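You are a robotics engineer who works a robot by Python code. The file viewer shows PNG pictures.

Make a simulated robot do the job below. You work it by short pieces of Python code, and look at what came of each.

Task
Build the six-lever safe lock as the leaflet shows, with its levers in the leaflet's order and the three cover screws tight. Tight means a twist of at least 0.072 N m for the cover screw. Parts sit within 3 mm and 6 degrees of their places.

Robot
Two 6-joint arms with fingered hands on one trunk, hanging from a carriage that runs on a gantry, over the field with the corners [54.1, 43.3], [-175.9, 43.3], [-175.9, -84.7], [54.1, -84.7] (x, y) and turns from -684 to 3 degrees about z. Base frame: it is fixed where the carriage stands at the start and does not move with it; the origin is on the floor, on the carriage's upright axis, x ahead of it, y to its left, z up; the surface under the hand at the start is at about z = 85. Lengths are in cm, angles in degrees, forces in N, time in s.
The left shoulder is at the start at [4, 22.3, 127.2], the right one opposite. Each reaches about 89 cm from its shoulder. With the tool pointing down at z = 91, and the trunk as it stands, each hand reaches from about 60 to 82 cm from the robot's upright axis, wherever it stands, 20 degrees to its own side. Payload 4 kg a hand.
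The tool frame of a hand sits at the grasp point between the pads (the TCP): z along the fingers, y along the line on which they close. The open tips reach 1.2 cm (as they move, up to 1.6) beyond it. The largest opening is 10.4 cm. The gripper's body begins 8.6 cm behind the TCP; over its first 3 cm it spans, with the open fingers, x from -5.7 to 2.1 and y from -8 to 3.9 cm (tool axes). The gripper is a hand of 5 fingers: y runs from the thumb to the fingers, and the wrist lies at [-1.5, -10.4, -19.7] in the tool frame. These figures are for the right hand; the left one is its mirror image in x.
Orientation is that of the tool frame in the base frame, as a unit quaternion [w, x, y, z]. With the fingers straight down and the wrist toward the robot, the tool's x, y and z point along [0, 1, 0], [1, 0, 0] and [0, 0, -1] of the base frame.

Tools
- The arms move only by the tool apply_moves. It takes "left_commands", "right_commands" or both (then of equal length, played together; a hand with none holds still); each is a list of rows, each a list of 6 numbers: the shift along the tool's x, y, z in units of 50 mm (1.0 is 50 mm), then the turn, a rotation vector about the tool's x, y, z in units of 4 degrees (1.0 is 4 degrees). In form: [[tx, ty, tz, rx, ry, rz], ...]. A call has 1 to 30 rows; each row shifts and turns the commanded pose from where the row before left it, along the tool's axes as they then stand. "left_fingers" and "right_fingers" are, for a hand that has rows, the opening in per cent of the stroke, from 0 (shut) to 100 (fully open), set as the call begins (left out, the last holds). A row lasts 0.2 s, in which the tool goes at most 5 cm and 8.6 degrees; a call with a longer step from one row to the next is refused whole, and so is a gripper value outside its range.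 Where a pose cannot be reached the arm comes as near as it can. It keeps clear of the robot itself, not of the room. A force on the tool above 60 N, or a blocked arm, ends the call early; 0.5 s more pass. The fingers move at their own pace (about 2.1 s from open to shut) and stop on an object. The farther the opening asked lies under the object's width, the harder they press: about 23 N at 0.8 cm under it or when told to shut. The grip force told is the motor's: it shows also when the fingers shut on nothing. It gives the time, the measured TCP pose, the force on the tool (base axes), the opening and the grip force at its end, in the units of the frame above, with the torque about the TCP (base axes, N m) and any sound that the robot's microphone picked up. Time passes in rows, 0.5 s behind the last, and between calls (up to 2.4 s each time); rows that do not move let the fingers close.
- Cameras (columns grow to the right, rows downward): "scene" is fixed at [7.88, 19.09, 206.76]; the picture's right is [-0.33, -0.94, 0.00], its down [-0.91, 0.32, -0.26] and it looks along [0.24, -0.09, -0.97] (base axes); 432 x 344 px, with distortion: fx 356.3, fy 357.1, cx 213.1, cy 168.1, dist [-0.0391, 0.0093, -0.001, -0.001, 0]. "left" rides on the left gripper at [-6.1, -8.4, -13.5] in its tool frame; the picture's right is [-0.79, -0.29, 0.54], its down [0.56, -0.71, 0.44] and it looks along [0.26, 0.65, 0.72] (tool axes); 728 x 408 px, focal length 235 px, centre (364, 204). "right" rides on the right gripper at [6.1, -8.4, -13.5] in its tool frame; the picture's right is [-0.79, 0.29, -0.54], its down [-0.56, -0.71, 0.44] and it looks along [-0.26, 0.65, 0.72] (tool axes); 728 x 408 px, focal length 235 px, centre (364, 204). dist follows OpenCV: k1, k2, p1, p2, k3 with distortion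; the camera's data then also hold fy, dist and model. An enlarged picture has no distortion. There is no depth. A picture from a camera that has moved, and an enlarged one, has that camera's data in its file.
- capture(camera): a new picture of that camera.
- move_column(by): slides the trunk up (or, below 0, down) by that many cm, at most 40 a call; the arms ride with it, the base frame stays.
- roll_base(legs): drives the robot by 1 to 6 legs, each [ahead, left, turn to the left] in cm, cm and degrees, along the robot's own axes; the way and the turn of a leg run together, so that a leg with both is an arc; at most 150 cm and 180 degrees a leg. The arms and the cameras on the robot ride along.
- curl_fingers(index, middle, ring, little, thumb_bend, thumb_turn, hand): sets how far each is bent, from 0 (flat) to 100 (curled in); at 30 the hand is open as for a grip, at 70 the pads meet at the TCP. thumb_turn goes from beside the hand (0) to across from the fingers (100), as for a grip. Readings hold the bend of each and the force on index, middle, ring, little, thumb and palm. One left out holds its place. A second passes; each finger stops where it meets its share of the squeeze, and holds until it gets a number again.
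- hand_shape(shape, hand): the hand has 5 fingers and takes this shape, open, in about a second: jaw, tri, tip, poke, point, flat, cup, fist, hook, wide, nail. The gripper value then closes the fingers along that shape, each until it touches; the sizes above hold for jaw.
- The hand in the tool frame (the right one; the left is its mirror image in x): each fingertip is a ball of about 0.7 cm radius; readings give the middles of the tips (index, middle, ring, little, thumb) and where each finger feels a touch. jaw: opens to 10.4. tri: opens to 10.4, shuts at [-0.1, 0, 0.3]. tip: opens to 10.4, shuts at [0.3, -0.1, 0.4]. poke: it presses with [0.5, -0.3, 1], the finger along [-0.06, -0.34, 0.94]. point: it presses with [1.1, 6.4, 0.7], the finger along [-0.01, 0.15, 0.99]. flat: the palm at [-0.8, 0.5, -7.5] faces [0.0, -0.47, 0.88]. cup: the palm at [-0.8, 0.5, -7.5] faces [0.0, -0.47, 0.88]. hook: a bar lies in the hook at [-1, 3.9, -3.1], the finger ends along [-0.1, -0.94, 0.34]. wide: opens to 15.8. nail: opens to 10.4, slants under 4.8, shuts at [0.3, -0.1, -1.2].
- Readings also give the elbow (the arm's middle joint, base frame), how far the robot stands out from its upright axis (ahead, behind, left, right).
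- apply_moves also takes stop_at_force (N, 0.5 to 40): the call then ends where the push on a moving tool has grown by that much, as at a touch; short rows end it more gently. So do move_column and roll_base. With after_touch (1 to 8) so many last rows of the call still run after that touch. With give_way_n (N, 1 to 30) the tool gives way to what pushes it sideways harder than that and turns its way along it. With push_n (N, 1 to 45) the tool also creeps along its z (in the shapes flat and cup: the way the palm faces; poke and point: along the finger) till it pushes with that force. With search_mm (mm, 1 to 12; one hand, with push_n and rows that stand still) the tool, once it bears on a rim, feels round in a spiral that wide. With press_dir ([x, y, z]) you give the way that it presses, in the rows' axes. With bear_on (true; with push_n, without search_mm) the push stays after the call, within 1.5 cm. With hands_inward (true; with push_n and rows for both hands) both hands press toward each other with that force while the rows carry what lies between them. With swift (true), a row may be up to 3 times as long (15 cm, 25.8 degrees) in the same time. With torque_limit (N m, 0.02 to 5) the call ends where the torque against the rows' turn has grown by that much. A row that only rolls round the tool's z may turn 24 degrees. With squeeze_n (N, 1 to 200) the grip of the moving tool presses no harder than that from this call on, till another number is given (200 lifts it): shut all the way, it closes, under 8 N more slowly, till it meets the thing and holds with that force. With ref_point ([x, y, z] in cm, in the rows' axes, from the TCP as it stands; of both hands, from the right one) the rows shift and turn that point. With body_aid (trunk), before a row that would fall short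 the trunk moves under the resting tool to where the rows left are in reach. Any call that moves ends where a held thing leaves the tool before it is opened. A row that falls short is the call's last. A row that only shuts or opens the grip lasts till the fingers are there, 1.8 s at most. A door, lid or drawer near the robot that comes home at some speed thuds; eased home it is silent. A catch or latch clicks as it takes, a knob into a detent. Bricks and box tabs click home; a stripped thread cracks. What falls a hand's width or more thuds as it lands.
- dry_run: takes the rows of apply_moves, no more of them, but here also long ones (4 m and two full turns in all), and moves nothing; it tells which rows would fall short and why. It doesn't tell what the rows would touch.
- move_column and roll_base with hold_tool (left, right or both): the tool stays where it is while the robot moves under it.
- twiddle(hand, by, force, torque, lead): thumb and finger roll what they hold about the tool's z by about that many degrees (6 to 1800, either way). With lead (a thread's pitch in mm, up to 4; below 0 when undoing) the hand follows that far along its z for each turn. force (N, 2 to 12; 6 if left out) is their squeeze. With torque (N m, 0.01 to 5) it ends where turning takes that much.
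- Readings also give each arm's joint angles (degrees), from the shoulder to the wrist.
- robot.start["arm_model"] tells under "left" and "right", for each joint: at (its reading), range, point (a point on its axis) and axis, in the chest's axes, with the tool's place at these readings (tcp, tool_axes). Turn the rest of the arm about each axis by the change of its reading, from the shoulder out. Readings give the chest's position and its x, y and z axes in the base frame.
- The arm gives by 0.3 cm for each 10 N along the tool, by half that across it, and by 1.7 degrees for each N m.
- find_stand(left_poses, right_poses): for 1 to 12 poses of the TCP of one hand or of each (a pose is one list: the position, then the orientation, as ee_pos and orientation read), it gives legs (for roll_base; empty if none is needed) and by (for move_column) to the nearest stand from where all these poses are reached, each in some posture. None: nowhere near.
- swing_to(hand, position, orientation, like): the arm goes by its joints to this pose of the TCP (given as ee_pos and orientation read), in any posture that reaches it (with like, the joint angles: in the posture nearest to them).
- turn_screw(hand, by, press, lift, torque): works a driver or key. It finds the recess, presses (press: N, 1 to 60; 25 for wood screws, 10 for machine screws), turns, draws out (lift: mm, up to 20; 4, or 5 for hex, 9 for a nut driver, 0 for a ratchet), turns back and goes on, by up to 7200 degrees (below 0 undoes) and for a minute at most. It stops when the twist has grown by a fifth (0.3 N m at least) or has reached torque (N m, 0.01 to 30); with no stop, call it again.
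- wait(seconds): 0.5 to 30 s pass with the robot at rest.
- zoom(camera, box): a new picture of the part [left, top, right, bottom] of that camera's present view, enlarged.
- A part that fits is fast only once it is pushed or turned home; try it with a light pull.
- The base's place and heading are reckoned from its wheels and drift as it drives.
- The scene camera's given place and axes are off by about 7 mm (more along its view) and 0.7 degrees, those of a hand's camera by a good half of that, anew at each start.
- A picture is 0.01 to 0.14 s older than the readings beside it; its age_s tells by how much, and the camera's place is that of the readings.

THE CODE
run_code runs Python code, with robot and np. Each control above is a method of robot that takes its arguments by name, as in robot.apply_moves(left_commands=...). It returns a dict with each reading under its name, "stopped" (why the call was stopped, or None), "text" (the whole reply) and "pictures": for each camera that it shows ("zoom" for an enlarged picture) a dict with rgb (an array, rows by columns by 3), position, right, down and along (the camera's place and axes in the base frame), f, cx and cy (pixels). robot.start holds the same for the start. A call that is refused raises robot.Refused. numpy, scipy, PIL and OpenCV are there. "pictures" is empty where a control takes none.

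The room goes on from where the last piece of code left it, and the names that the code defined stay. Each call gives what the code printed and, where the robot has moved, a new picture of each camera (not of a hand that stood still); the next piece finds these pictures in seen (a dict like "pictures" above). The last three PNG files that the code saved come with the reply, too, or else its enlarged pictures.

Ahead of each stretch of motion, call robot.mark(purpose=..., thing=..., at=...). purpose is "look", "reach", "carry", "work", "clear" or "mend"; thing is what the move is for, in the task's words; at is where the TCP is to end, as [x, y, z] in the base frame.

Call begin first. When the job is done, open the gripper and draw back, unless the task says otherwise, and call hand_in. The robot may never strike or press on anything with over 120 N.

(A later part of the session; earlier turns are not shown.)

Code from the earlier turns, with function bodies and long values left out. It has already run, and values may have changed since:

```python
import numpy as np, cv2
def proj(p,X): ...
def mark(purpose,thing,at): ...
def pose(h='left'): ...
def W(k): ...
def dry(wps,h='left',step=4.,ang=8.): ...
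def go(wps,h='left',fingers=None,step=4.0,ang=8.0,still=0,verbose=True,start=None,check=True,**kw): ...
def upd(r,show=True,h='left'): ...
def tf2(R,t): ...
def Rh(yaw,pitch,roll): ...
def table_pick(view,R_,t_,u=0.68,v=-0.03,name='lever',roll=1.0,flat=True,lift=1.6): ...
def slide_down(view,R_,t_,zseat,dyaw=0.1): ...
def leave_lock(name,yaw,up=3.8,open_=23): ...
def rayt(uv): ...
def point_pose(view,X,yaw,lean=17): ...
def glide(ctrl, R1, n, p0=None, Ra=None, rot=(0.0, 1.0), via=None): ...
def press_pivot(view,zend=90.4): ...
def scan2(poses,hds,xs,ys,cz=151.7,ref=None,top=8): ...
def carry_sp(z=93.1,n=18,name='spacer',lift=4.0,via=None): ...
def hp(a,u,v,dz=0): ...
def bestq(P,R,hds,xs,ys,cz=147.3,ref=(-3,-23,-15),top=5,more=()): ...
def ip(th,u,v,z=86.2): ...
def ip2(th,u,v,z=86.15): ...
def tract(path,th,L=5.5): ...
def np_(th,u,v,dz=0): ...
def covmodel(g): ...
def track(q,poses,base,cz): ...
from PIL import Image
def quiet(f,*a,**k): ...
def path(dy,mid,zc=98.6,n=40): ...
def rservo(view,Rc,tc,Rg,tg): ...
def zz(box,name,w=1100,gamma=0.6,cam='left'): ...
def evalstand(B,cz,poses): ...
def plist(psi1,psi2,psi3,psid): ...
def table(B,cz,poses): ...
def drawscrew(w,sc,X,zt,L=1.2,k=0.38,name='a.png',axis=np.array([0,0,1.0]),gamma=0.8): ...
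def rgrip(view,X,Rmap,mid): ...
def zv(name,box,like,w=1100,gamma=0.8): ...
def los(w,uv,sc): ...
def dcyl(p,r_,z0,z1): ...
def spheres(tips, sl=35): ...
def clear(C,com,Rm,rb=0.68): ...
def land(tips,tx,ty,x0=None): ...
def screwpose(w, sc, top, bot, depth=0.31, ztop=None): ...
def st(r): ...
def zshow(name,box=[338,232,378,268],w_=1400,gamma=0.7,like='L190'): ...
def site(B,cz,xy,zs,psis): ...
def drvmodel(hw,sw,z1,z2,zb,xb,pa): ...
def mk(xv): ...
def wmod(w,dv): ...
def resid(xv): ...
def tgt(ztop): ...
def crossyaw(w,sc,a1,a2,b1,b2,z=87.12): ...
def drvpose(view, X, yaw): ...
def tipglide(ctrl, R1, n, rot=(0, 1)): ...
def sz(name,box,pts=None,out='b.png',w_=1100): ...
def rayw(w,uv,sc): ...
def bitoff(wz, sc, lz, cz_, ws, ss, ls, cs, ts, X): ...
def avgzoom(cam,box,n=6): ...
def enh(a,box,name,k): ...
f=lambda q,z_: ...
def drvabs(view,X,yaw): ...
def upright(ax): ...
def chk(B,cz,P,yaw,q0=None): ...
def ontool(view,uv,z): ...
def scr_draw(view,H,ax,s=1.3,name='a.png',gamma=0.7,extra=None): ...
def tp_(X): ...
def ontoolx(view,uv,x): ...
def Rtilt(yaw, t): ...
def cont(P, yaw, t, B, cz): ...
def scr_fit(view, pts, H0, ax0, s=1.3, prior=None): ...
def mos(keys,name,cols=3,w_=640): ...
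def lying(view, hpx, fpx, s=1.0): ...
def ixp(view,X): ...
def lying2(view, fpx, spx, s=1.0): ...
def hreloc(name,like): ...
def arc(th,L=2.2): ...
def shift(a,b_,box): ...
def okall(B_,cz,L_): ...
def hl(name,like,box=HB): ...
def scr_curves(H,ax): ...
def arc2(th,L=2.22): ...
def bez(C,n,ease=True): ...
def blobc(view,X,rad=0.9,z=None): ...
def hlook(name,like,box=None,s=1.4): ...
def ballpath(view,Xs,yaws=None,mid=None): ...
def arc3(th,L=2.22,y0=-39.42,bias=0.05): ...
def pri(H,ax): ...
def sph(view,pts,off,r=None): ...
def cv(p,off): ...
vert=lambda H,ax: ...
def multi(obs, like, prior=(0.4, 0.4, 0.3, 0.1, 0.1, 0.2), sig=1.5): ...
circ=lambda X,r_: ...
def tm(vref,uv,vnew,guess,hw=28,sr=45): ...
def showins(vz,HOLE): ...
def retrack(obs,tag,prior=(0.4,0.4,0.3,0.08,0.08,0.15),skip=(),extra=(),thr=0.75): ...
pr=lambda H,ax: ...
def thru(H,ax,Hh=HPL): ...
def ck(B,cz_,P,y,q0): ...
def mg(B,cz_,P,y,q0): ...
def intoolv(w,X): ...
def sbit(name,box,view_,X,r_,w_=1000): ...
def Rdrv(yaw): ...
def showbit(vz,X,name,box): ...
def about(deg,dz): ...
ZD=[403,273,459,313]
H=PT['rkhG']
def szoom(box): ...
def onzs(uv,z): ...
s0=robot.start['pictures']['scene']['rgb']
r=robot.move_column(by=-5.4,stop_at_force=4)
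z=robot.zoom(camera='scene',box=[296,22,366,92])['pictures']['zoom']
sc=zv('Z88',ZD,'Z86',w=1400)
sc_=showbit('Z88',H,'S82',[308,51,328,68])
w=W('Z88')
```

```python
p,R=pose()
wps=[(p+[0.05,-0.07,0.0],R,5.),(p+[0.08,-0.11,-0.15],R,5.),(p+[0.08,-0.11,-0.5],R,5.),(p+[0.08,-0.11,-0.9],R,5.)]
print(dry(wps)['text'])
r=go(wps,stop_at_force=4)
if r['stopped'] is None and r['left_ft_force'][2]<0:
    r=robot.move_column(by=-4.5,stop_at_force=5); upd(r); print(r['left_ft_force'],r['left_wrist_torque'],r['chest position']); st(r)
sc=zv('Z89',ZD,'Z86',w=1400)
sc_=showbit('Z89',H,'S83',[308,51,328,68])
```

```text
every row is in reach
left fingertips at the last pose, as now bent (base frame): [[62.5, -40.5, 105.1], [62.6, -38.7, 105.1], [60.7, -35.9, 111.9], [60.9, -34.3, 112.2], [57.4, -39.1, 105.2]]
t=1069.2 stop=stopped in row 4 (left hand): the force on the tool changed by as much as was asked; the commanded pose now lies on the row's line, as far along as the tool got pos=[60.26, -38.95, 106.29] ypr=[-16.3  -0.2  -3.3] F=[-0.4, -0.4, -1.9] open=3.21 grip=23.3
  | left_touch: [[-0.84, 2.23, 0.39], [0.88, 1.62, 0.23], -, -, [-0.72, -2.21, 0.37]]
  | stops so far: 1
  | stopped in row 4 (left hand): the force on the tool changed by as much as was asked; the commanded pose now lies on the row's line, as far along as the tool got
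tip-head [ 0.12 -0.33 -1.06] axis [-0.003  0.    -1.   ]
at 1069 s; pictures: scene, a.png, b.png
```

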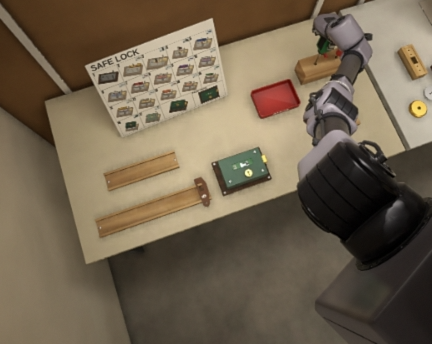

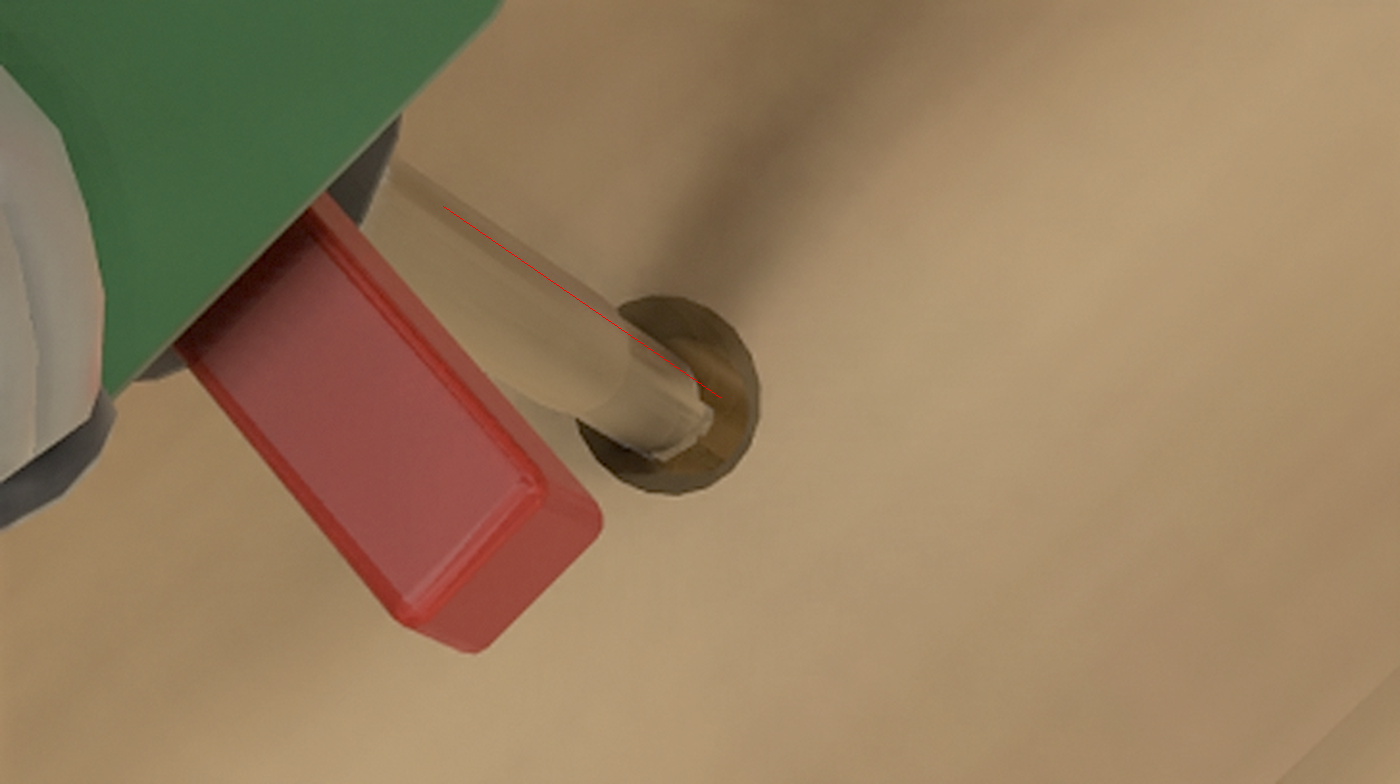

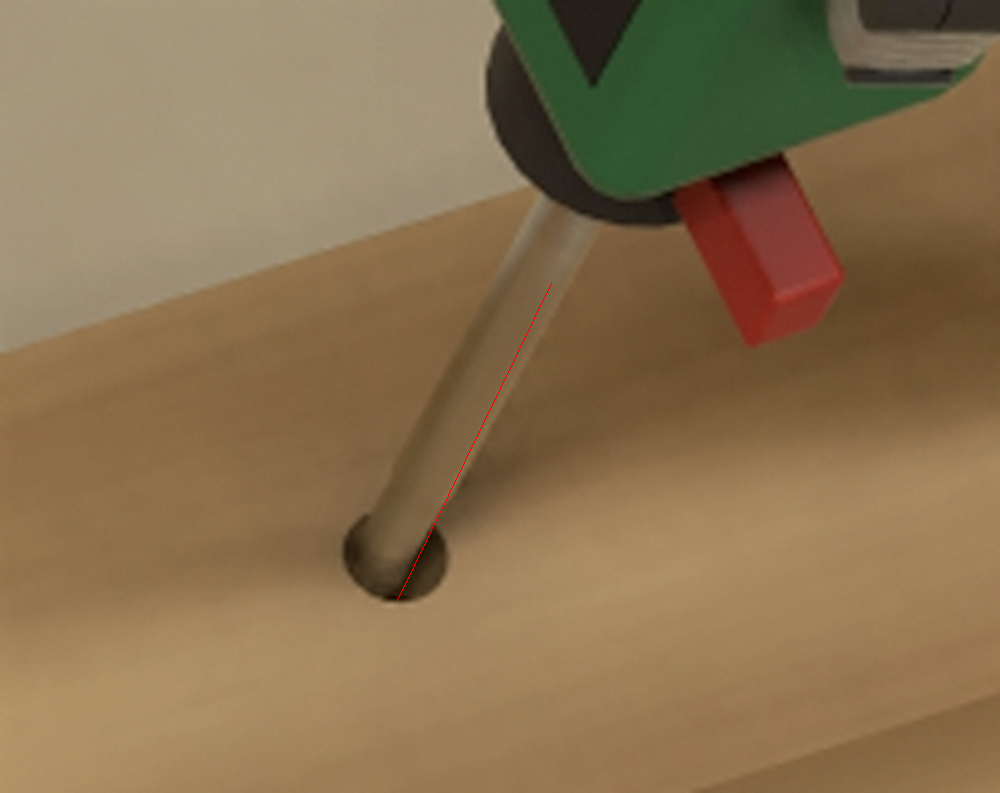

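```python
p,R=pose()
mark('mend','electric driver, tip caught in the rack hole',p+[0,0,0.35])
r=go([(p+[0,0,0.2],R,5.),(p+[0,0,0.4],R,5.)])
sc=zv('Z90',ZD,'Z86',w=1400)
sc_=showbit('Z90',H,'S84',[308,51,328,68])
w=W('Z90'); Image.fromarray(((w['rgb']/255.)**0.6*255).astype(np.uint8)).resize((1400,784),Image.LANCZOS).crop((340,120,800,520)).resize((1380,1200),Image.BICUBIC).save('a.png')
ws=W('S84'); Image.fromarray(((ws['rgb']/255.)**0.6*255).astype(np.uint8)).resize((1000,794),Image.LANCZOS).crop((300,180,660,640)).resize((1080,1380),Image.BICUBIC).save('b.png')
```

```text
t=1069.8 stop=None pos=[60.17, -38.89, 106.75] ypr=[-16.3  -0.2  -3.3] F=[-0.2, 0.9, -3.3] open=3.21 grip=22.8
  | left_touch: [[-0.99, 2.14, 0.39], [0.9, 1.74, 0.33], -, -, [-0.68, -2.19, 0.29]]
  | stops so far: 1
tip-head [ 0.09 -0.23 -0.63] axis [-0.003  0.001 -1.   ]
at 1070 s; pictures: scene, left, a.png, b.png
```

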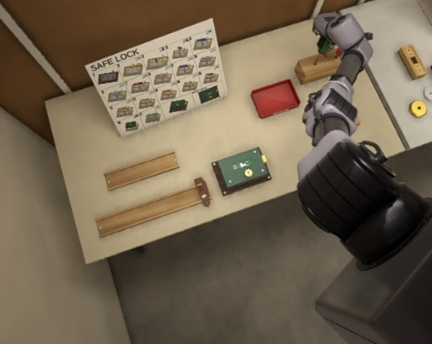

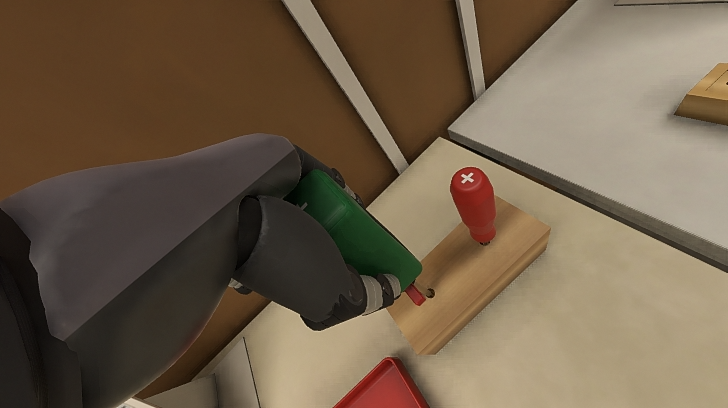

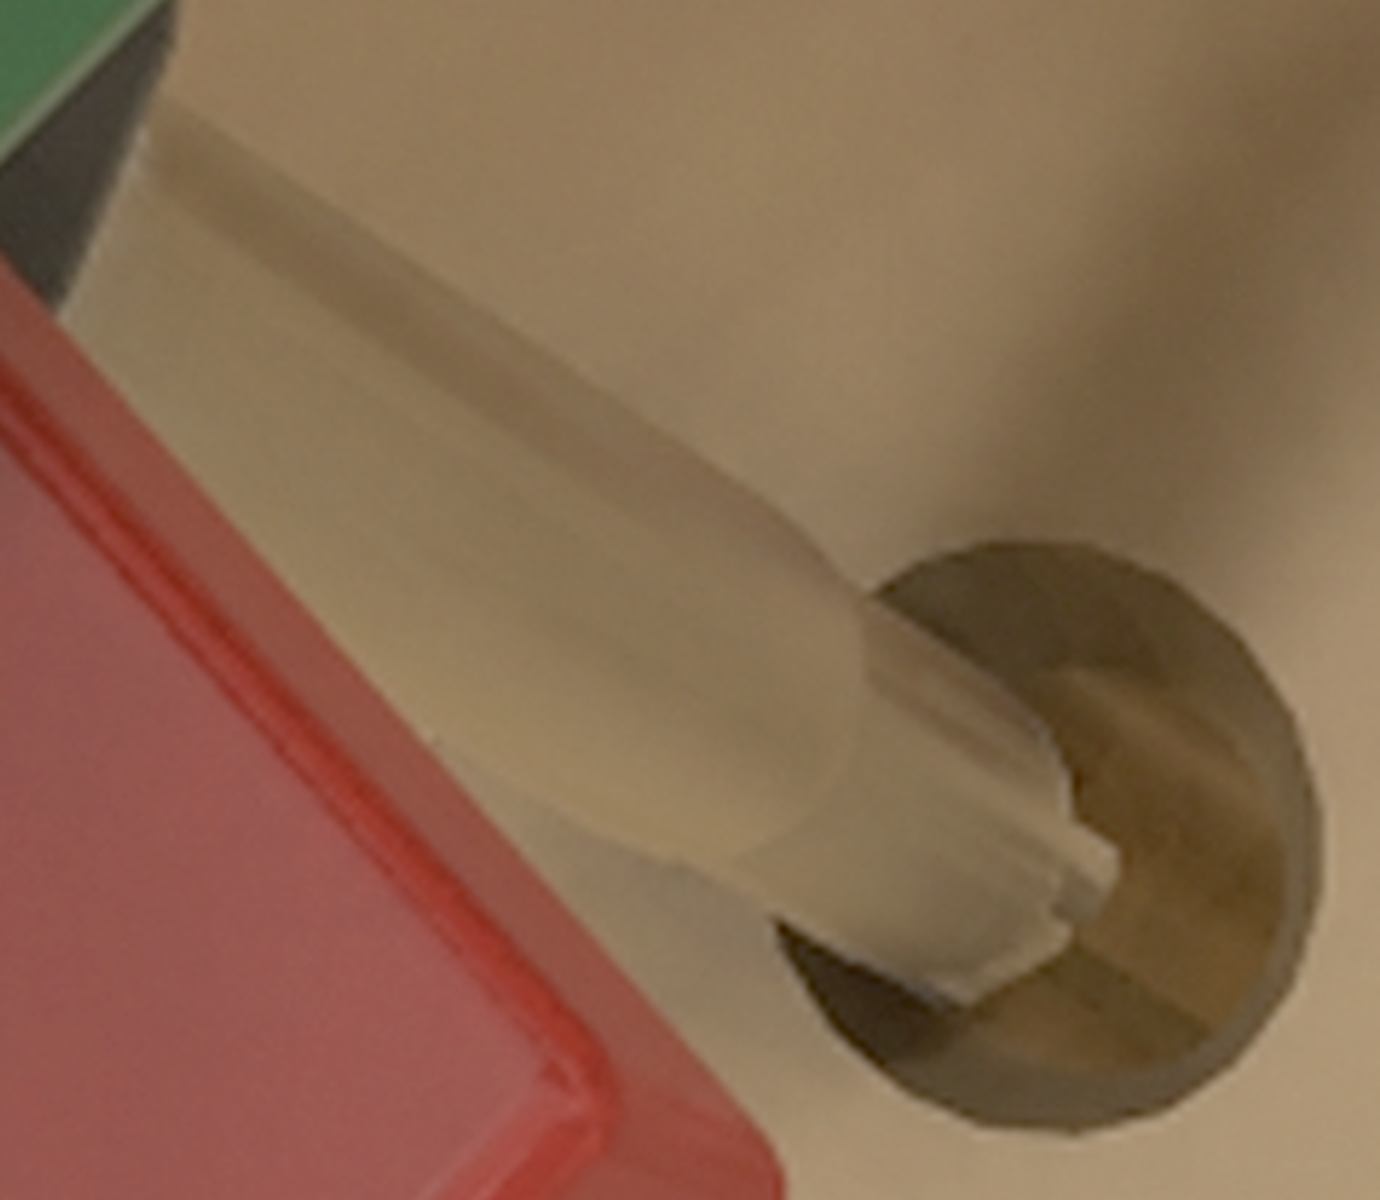

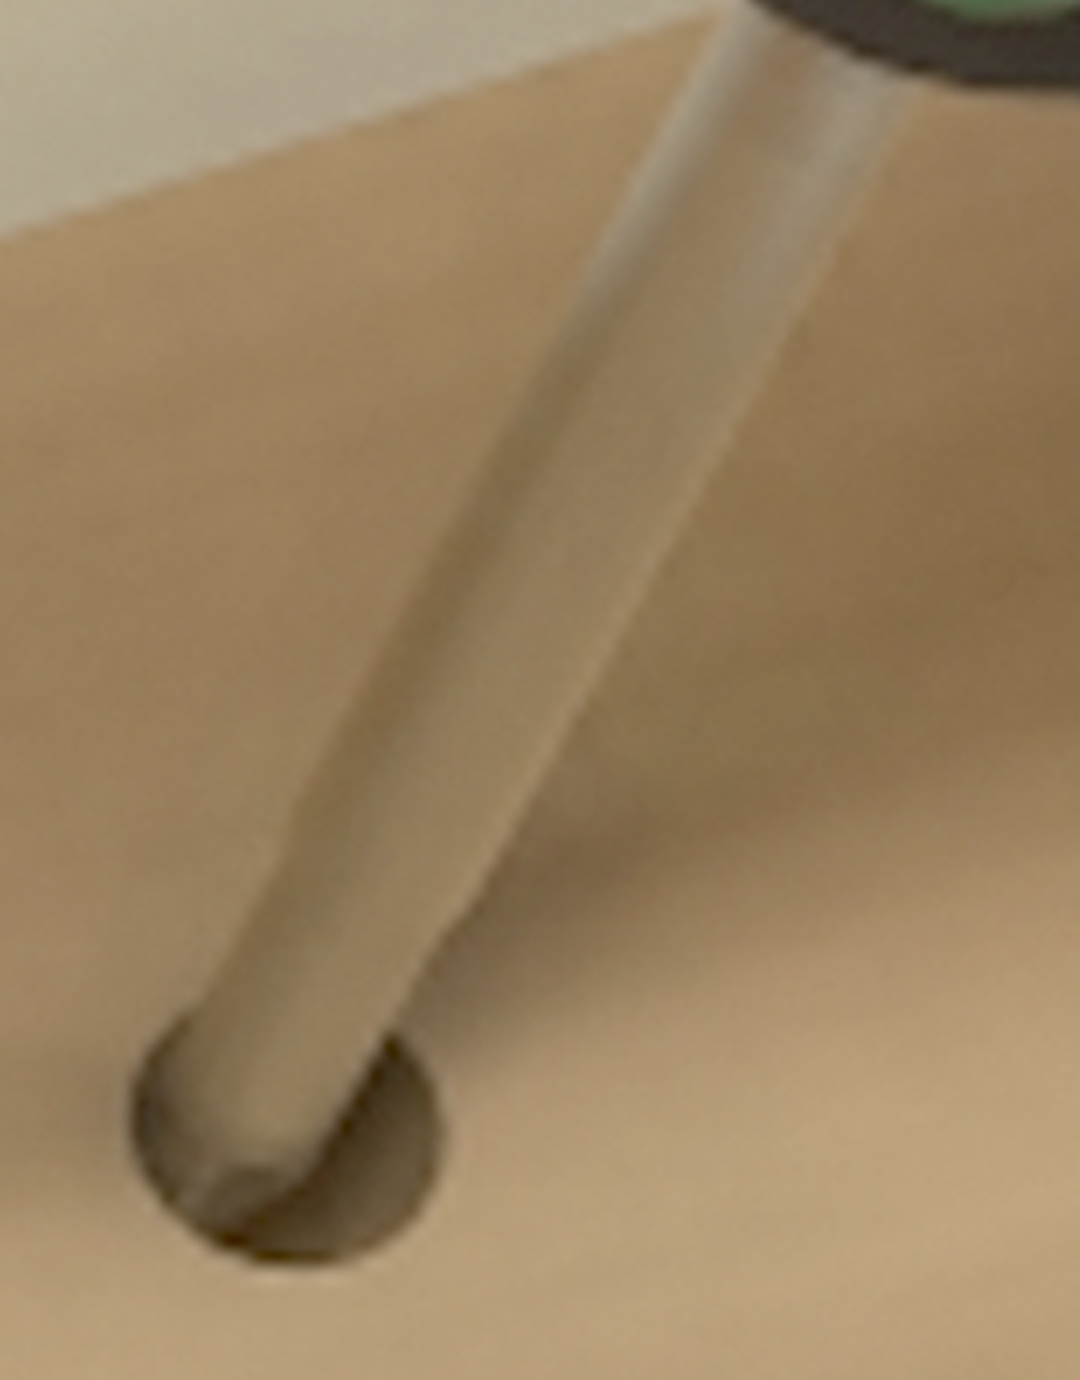

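```python
ax,o0,o1=bitoff(W('Z90'),sc,[(580,349),(655,397)],(688.7,399.3),W('S84'),sc_,[(545,253.3),(397.3,520.7)],(395.7,556),(373,580),H)
ax,o0,o1=bitoff(W('Z90'),sc,[(366,212),(655,397)],(688.7,399.3),W('S84'),sc_,[(545,253.3),(397.3,520.7)],(395.7,556),(373,580),H)
# inner bore centre
w=W('Z90'); dz=proj(w,[H])[0]*sc-np.array((688.7,399.3))
for zz in (92.0,91.9,91.7):
    o,d=rayw(w,np.array((700,411))+dz,sc); print(zz,(o+d*(zz-o[2])/d[2]-H).round(3))
```

```text
axis [ 0.011  0.002 -1.   ] at mark [0.101 0.127 0.   ] tip [ 0.027  0.104 -0.447] [ 0.106  0.129 -0.447] shift px [-15.  18.] [6. 9.]
axis [ 0.011  0.002 -1.   ] at mark [0.101 0.127 0.   ] tip [ 0.027  0.104 -0.447] [ 0.106  0.129 -0.447] shift px [-15.  18.] [6. 9.]
92.0 [ 0.035  0.032 -0.39 ]
91.9 [ 0.067  0.041 -0.49 ]
91.7 [ 0.131  0.06  -0.69 ]
at 1070 s; pictures: none, as the robot has not moved
```

```python
p,R=pose()
mark('carry','electric driver into its rack',p+[-0.1,-0.13,-5.5])
r=go([(p+[-0.06,-0.08,-0.03],R,5.),(p+[-0.10,-0.13,-0.1],R,5.)],still=1)
sc=zv('Z91',ZD,'Z86',w=1400)
sc_=showbit('Z91',H,'S85',[308,51,328,68])
w=W('Z91'); Image.fromarray(((w['rgb']/255.)**0.6*255).astype(np.uint8)).resize((1400,784),Image.LANCZOS).crop((340,120,800,520)).resize((1380,1200),Image.BICUBIC).save('a.png')
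ws=W('S85'); Image.fromarray(((ws['rgb']/255.)**0.6*255).astype(np.uint8)).resize((1000,794),Image.LANCZOS).crop((300,180,660,640)).resize((1080,1380),Image.BICUBIC).save('b.png')
```

```text
t=1070.5 stop=None pos=[60.13, -39.07, 106.72] ypr=[-16.3  -0.3  -3.4] F=[0.4, -0.3, -3.9] open=3.21 grip=23.3
  | left_touch: [[-0.94, 2.24, 0.4], [0.96, 1.75, 0.25], -, -, [-0.74, -2.24, 0.37]]
  | stops so far: 1
tip-head [-0.08 -0.33 -0.72] axis [-0.001  0.    -1.   ]
at 1071 s; pictures: scene, a.png, b.png
```

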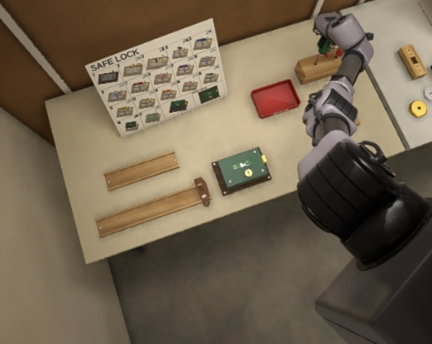

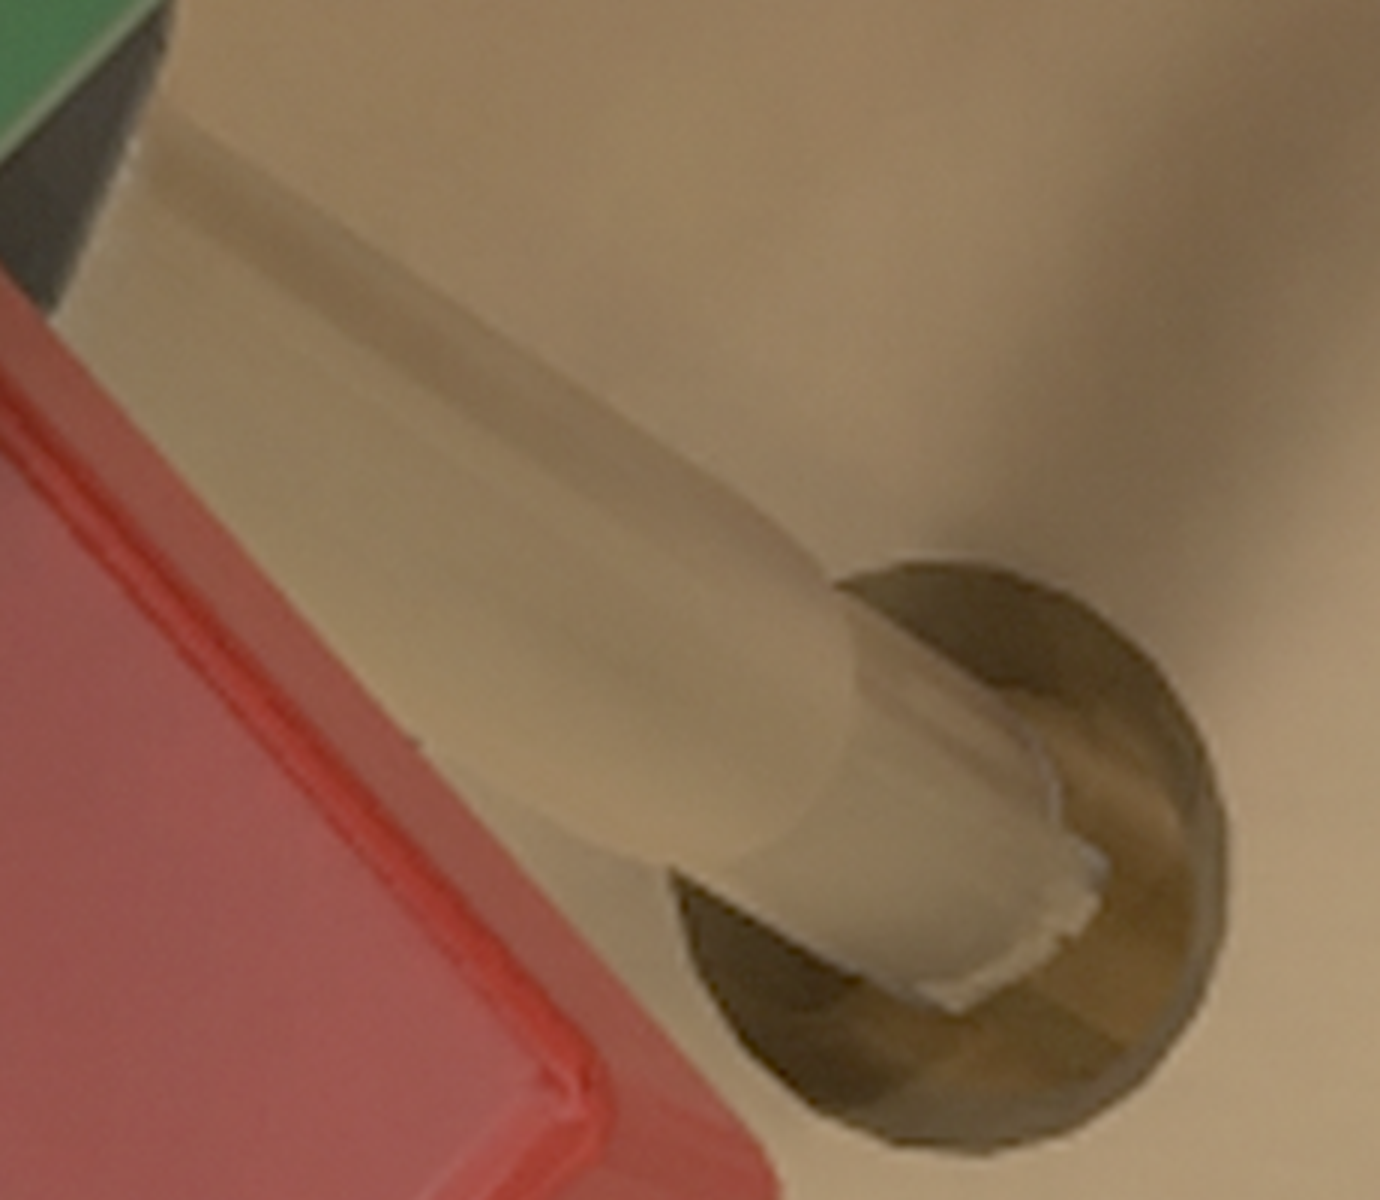

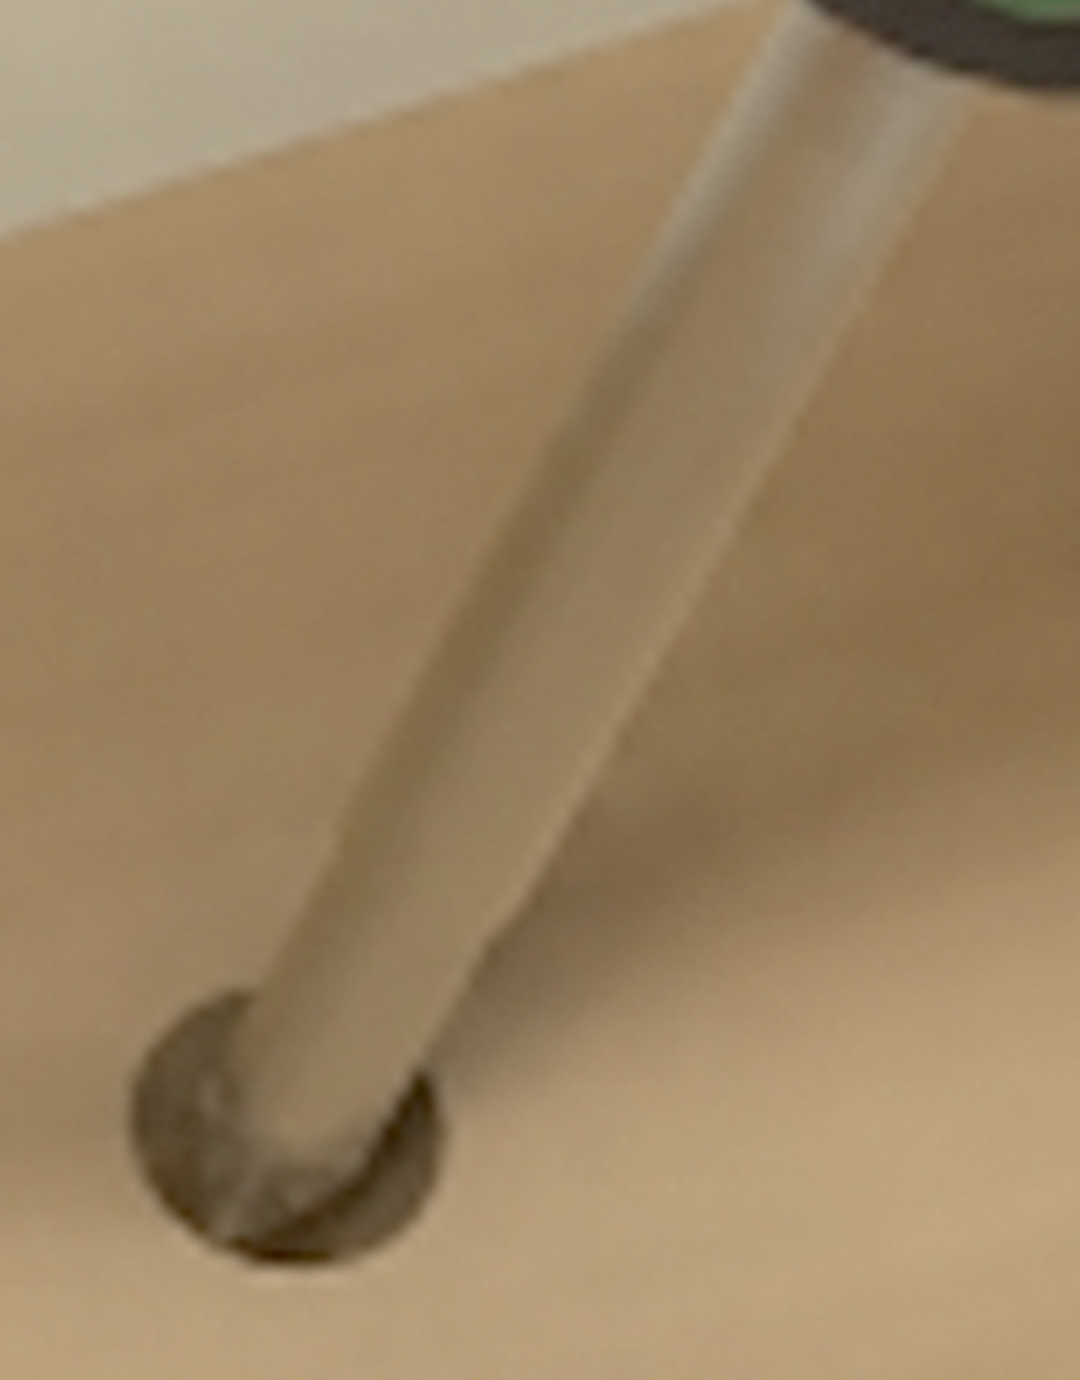

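```python
r=robot.move_column(by=-5.8,stop_at_force=5); upd(r); print(r['left_ft_force'],r['left_wrist_torque'],r['chest position']); st(r)
sc=zv('Z92',ZD,'Z86',w=1400)
sc_=showbit('Z92',H,'S86',[308,51,328,68])
```

```text
t=1074.7 stop=None pos=[60.17, -39.12, 100.94] ypr=[-16.2  -0.5  -3.4] F=[0.1, -0.2, 0.5] open=3.14 grip=22.7
  | left_touch: [[-0.89, 2.15, 0.43], [0.93, 1.72, 0.31], -, -, [-0.56, -2.18, 0.36]]
  | stops so far: 1
[0.1, -0.2, 0.5] [-0.06, 0.03, 0.04] [-11.64, -5.89, 156.47]
[[-0.79, 2.58, 0.46], [1.02, 2.08, 0.27]] [-0.77, -2.68, 0.31] [12.2, 11.1, 0.0, 0.0, 23.4, 0.0] [[-0.89, 2.15, 0.43], [0.93, 1.72, 0.31], None, None, [-0.56, -2.18, 0.36]] [55.0, 60.0, 100.0, 100.0, 57.0, 96.0]
tip-head [-0.07 -0.53 -6.45] axis [-0.001 -0.002 -1.   ]
at 1075 s; pictures: scene, right, left, a.png, b.png
```

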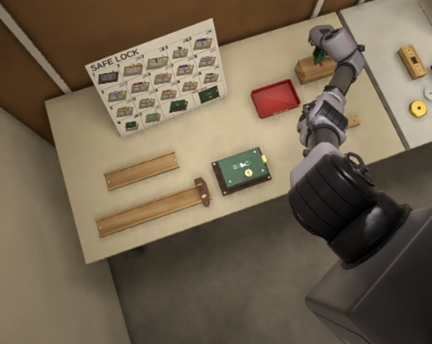

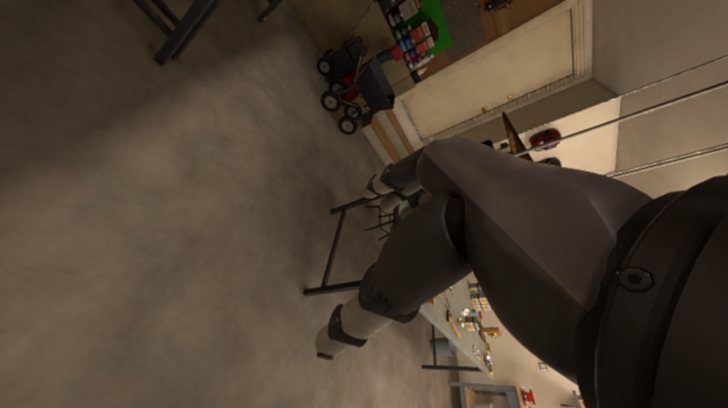

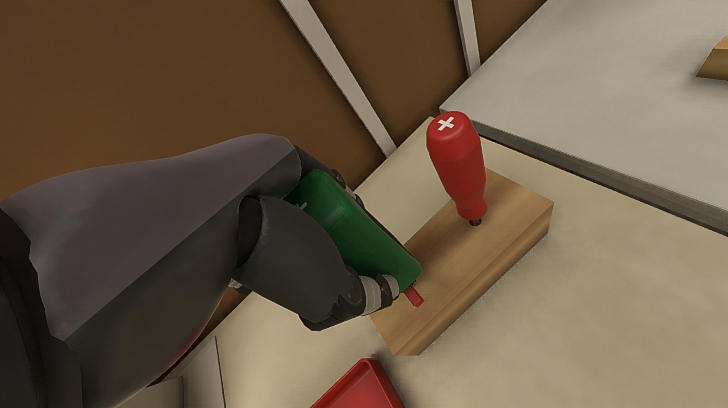

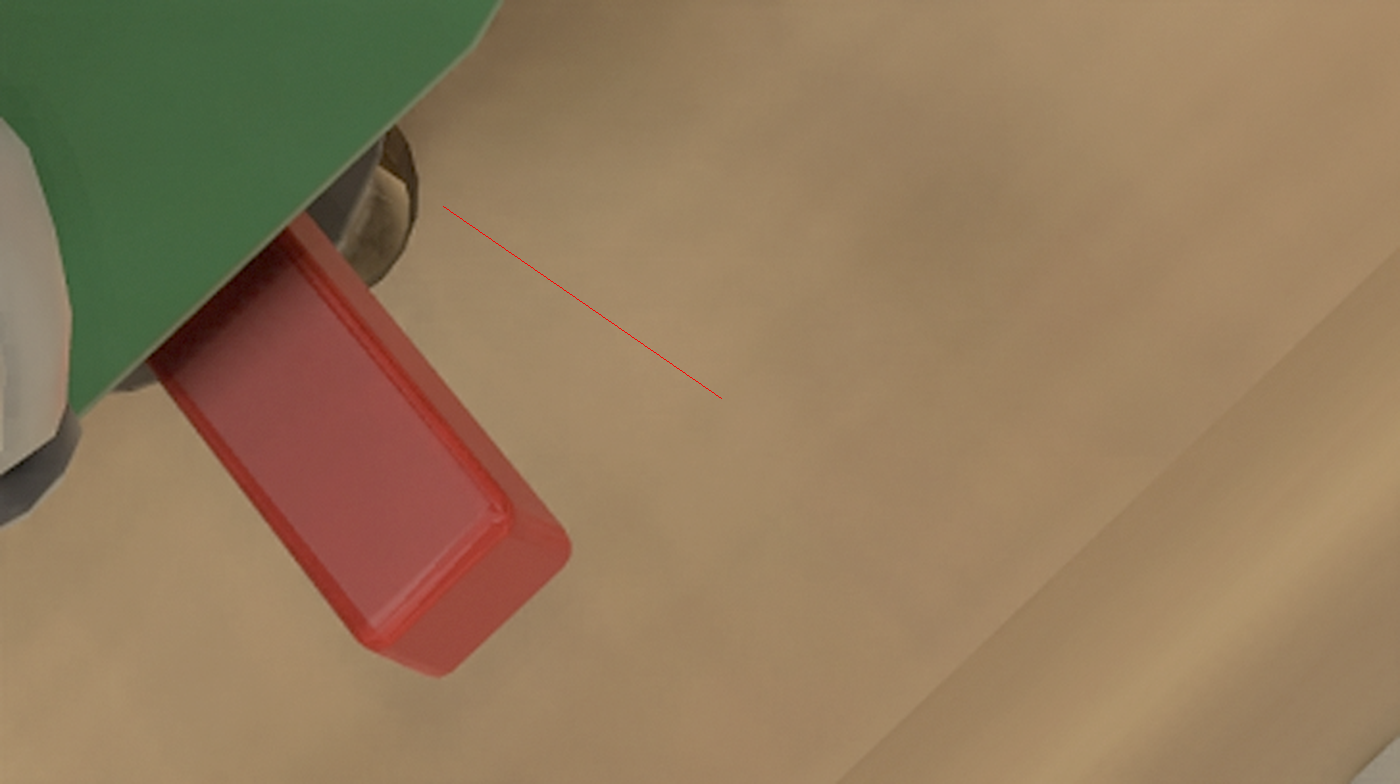

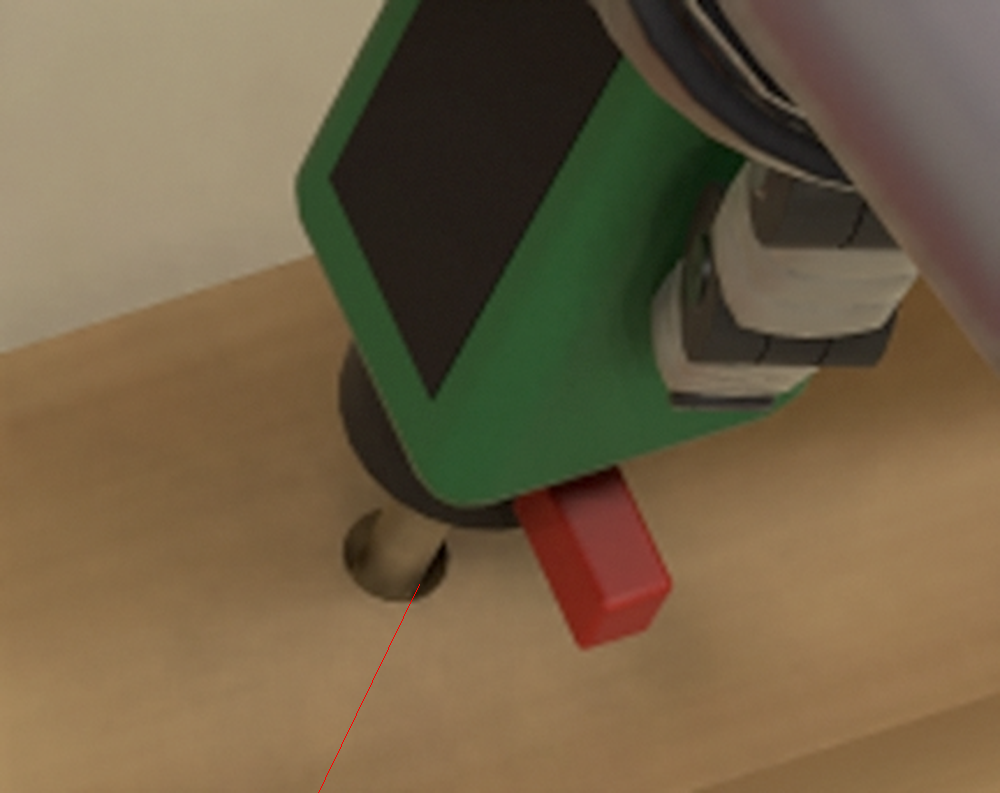

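```python
p,R=pose()
up=[(p+[0,0.05,0],R,5.),(p+[0,0.1,0],R,5.),(p+[0,0.2,0],R,5.),(p+[0,0.3,0.1],R,5.),(p+[0,0.4,0.5],R,5.),(p+[0,0.45,1.4],R,5.),(p+[0,0.5,2.8],R,5.),(p+[0,0.5,4.7],R,5.),(p+[0,0.5,7.0],R,5.),(p+[0,0.5,9.5],R,5.)]
t0=p+[0,0.5,9.5]; E=np.array([38,-34,123.])
from math import comb
C=[t0,t0+[0,0,8],E+[6,-1,-1],E]; rest=[]
for i in range(1,13):
    x=i/12; s_=x*(1.35-0.35*x*x) if x<1 else 1.0
    s_=min(s_,1.0); rest.append((sum(comb(3,k)*s_**k*(1-s_)**(3-k)*C[k] for k in range(4)),R,5.))
wps=up+rest; T=np.array([w_[0] for w_ in wps]); print(np.round(T[8:],1),np.linalg.norm(np.diff(T,axis=0),axis=1).max())
d=dry(wps); print(d['text'])
```

```text
[[ 60.2 -38.7 107.9]
 [ 60.2 -38.7 110.4]
 [ 59.6 -38.6 113. ]
 [ 58.  -38.2 115.2]
 [ 55.8 -37.7 117. ]
 [ 53.1 -37.1 118.5]
 [ 50.3 -36.5 119.8]
 [ 47.5 -35.9 120.8]
 [ 44.9 -35.3 121.5]
 [ 42.7 -34.9 122.1]
 [ 40.9 -34.5 122.4]
 [ 39.6 -34.3 122.7]
 [ 38.6 -34.1 122.9]
 [ 38.  -34.  123. ]] 3.166673624913752
every row is in reach
left fingertips at the last pose, as now bent (base frame): [[40.3, -35.5, 122.5], [40.3, -33.6, 122.6], [38.5, -30.9, 129.4], [38.6, -29.3, 129.7], [35.2, -33.9, 122.7]]
at 1075 s; pictures: scene
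```

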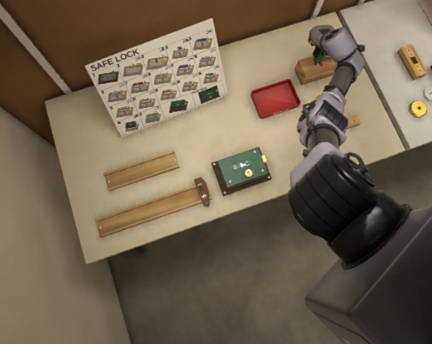

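```python
mark('clear','electric driver',E)
r=go(wps,fingers=100,still=1); st(r)
z=robot.zoom(camera='scene',box=[285,15,375,95])['pictures']['zoom']; Image.fromarray(z['rgb']).resize((1080,858),Image.LANCZOS).save('a.png')
z=robot.zoom(camera='scene',box=[205,135,285,205])['pictures']['zoom']; Image.fromarray(z['rgb']).resize((1080,858),Image.LANCZOS).save('b.png')
s1=robot.capture(camera='scene')['pictures']['scene']['rgb']
Image.fromarray(np.vstack([s0[10:280,30:432],s1[10:280,30:432]])).resize((1206,1620),Image.LANCZOS).save('c.png')
```

```text
t=1082.3 stop=None pos=[38.06, -33.81, 122.85] ypr=[-16.2  -0.2  -3.3] F=[-0.4, -0.2, -0.5] open=10.0 grip=0.0
  | stops so far: 1
[[-1.07, 5.8, 0.27], [1.09, 5.91, 0.39]] [-0.06, -5.93, 0.23] [0.0, 0.1, 0.0, 0.1, 0.0, 0.1] None [30.0, 30.0, 95.0, 96.0, 32.0, 98.0]
at 1082 s; pictures: scene, left, a.png, b.png, c.png
```

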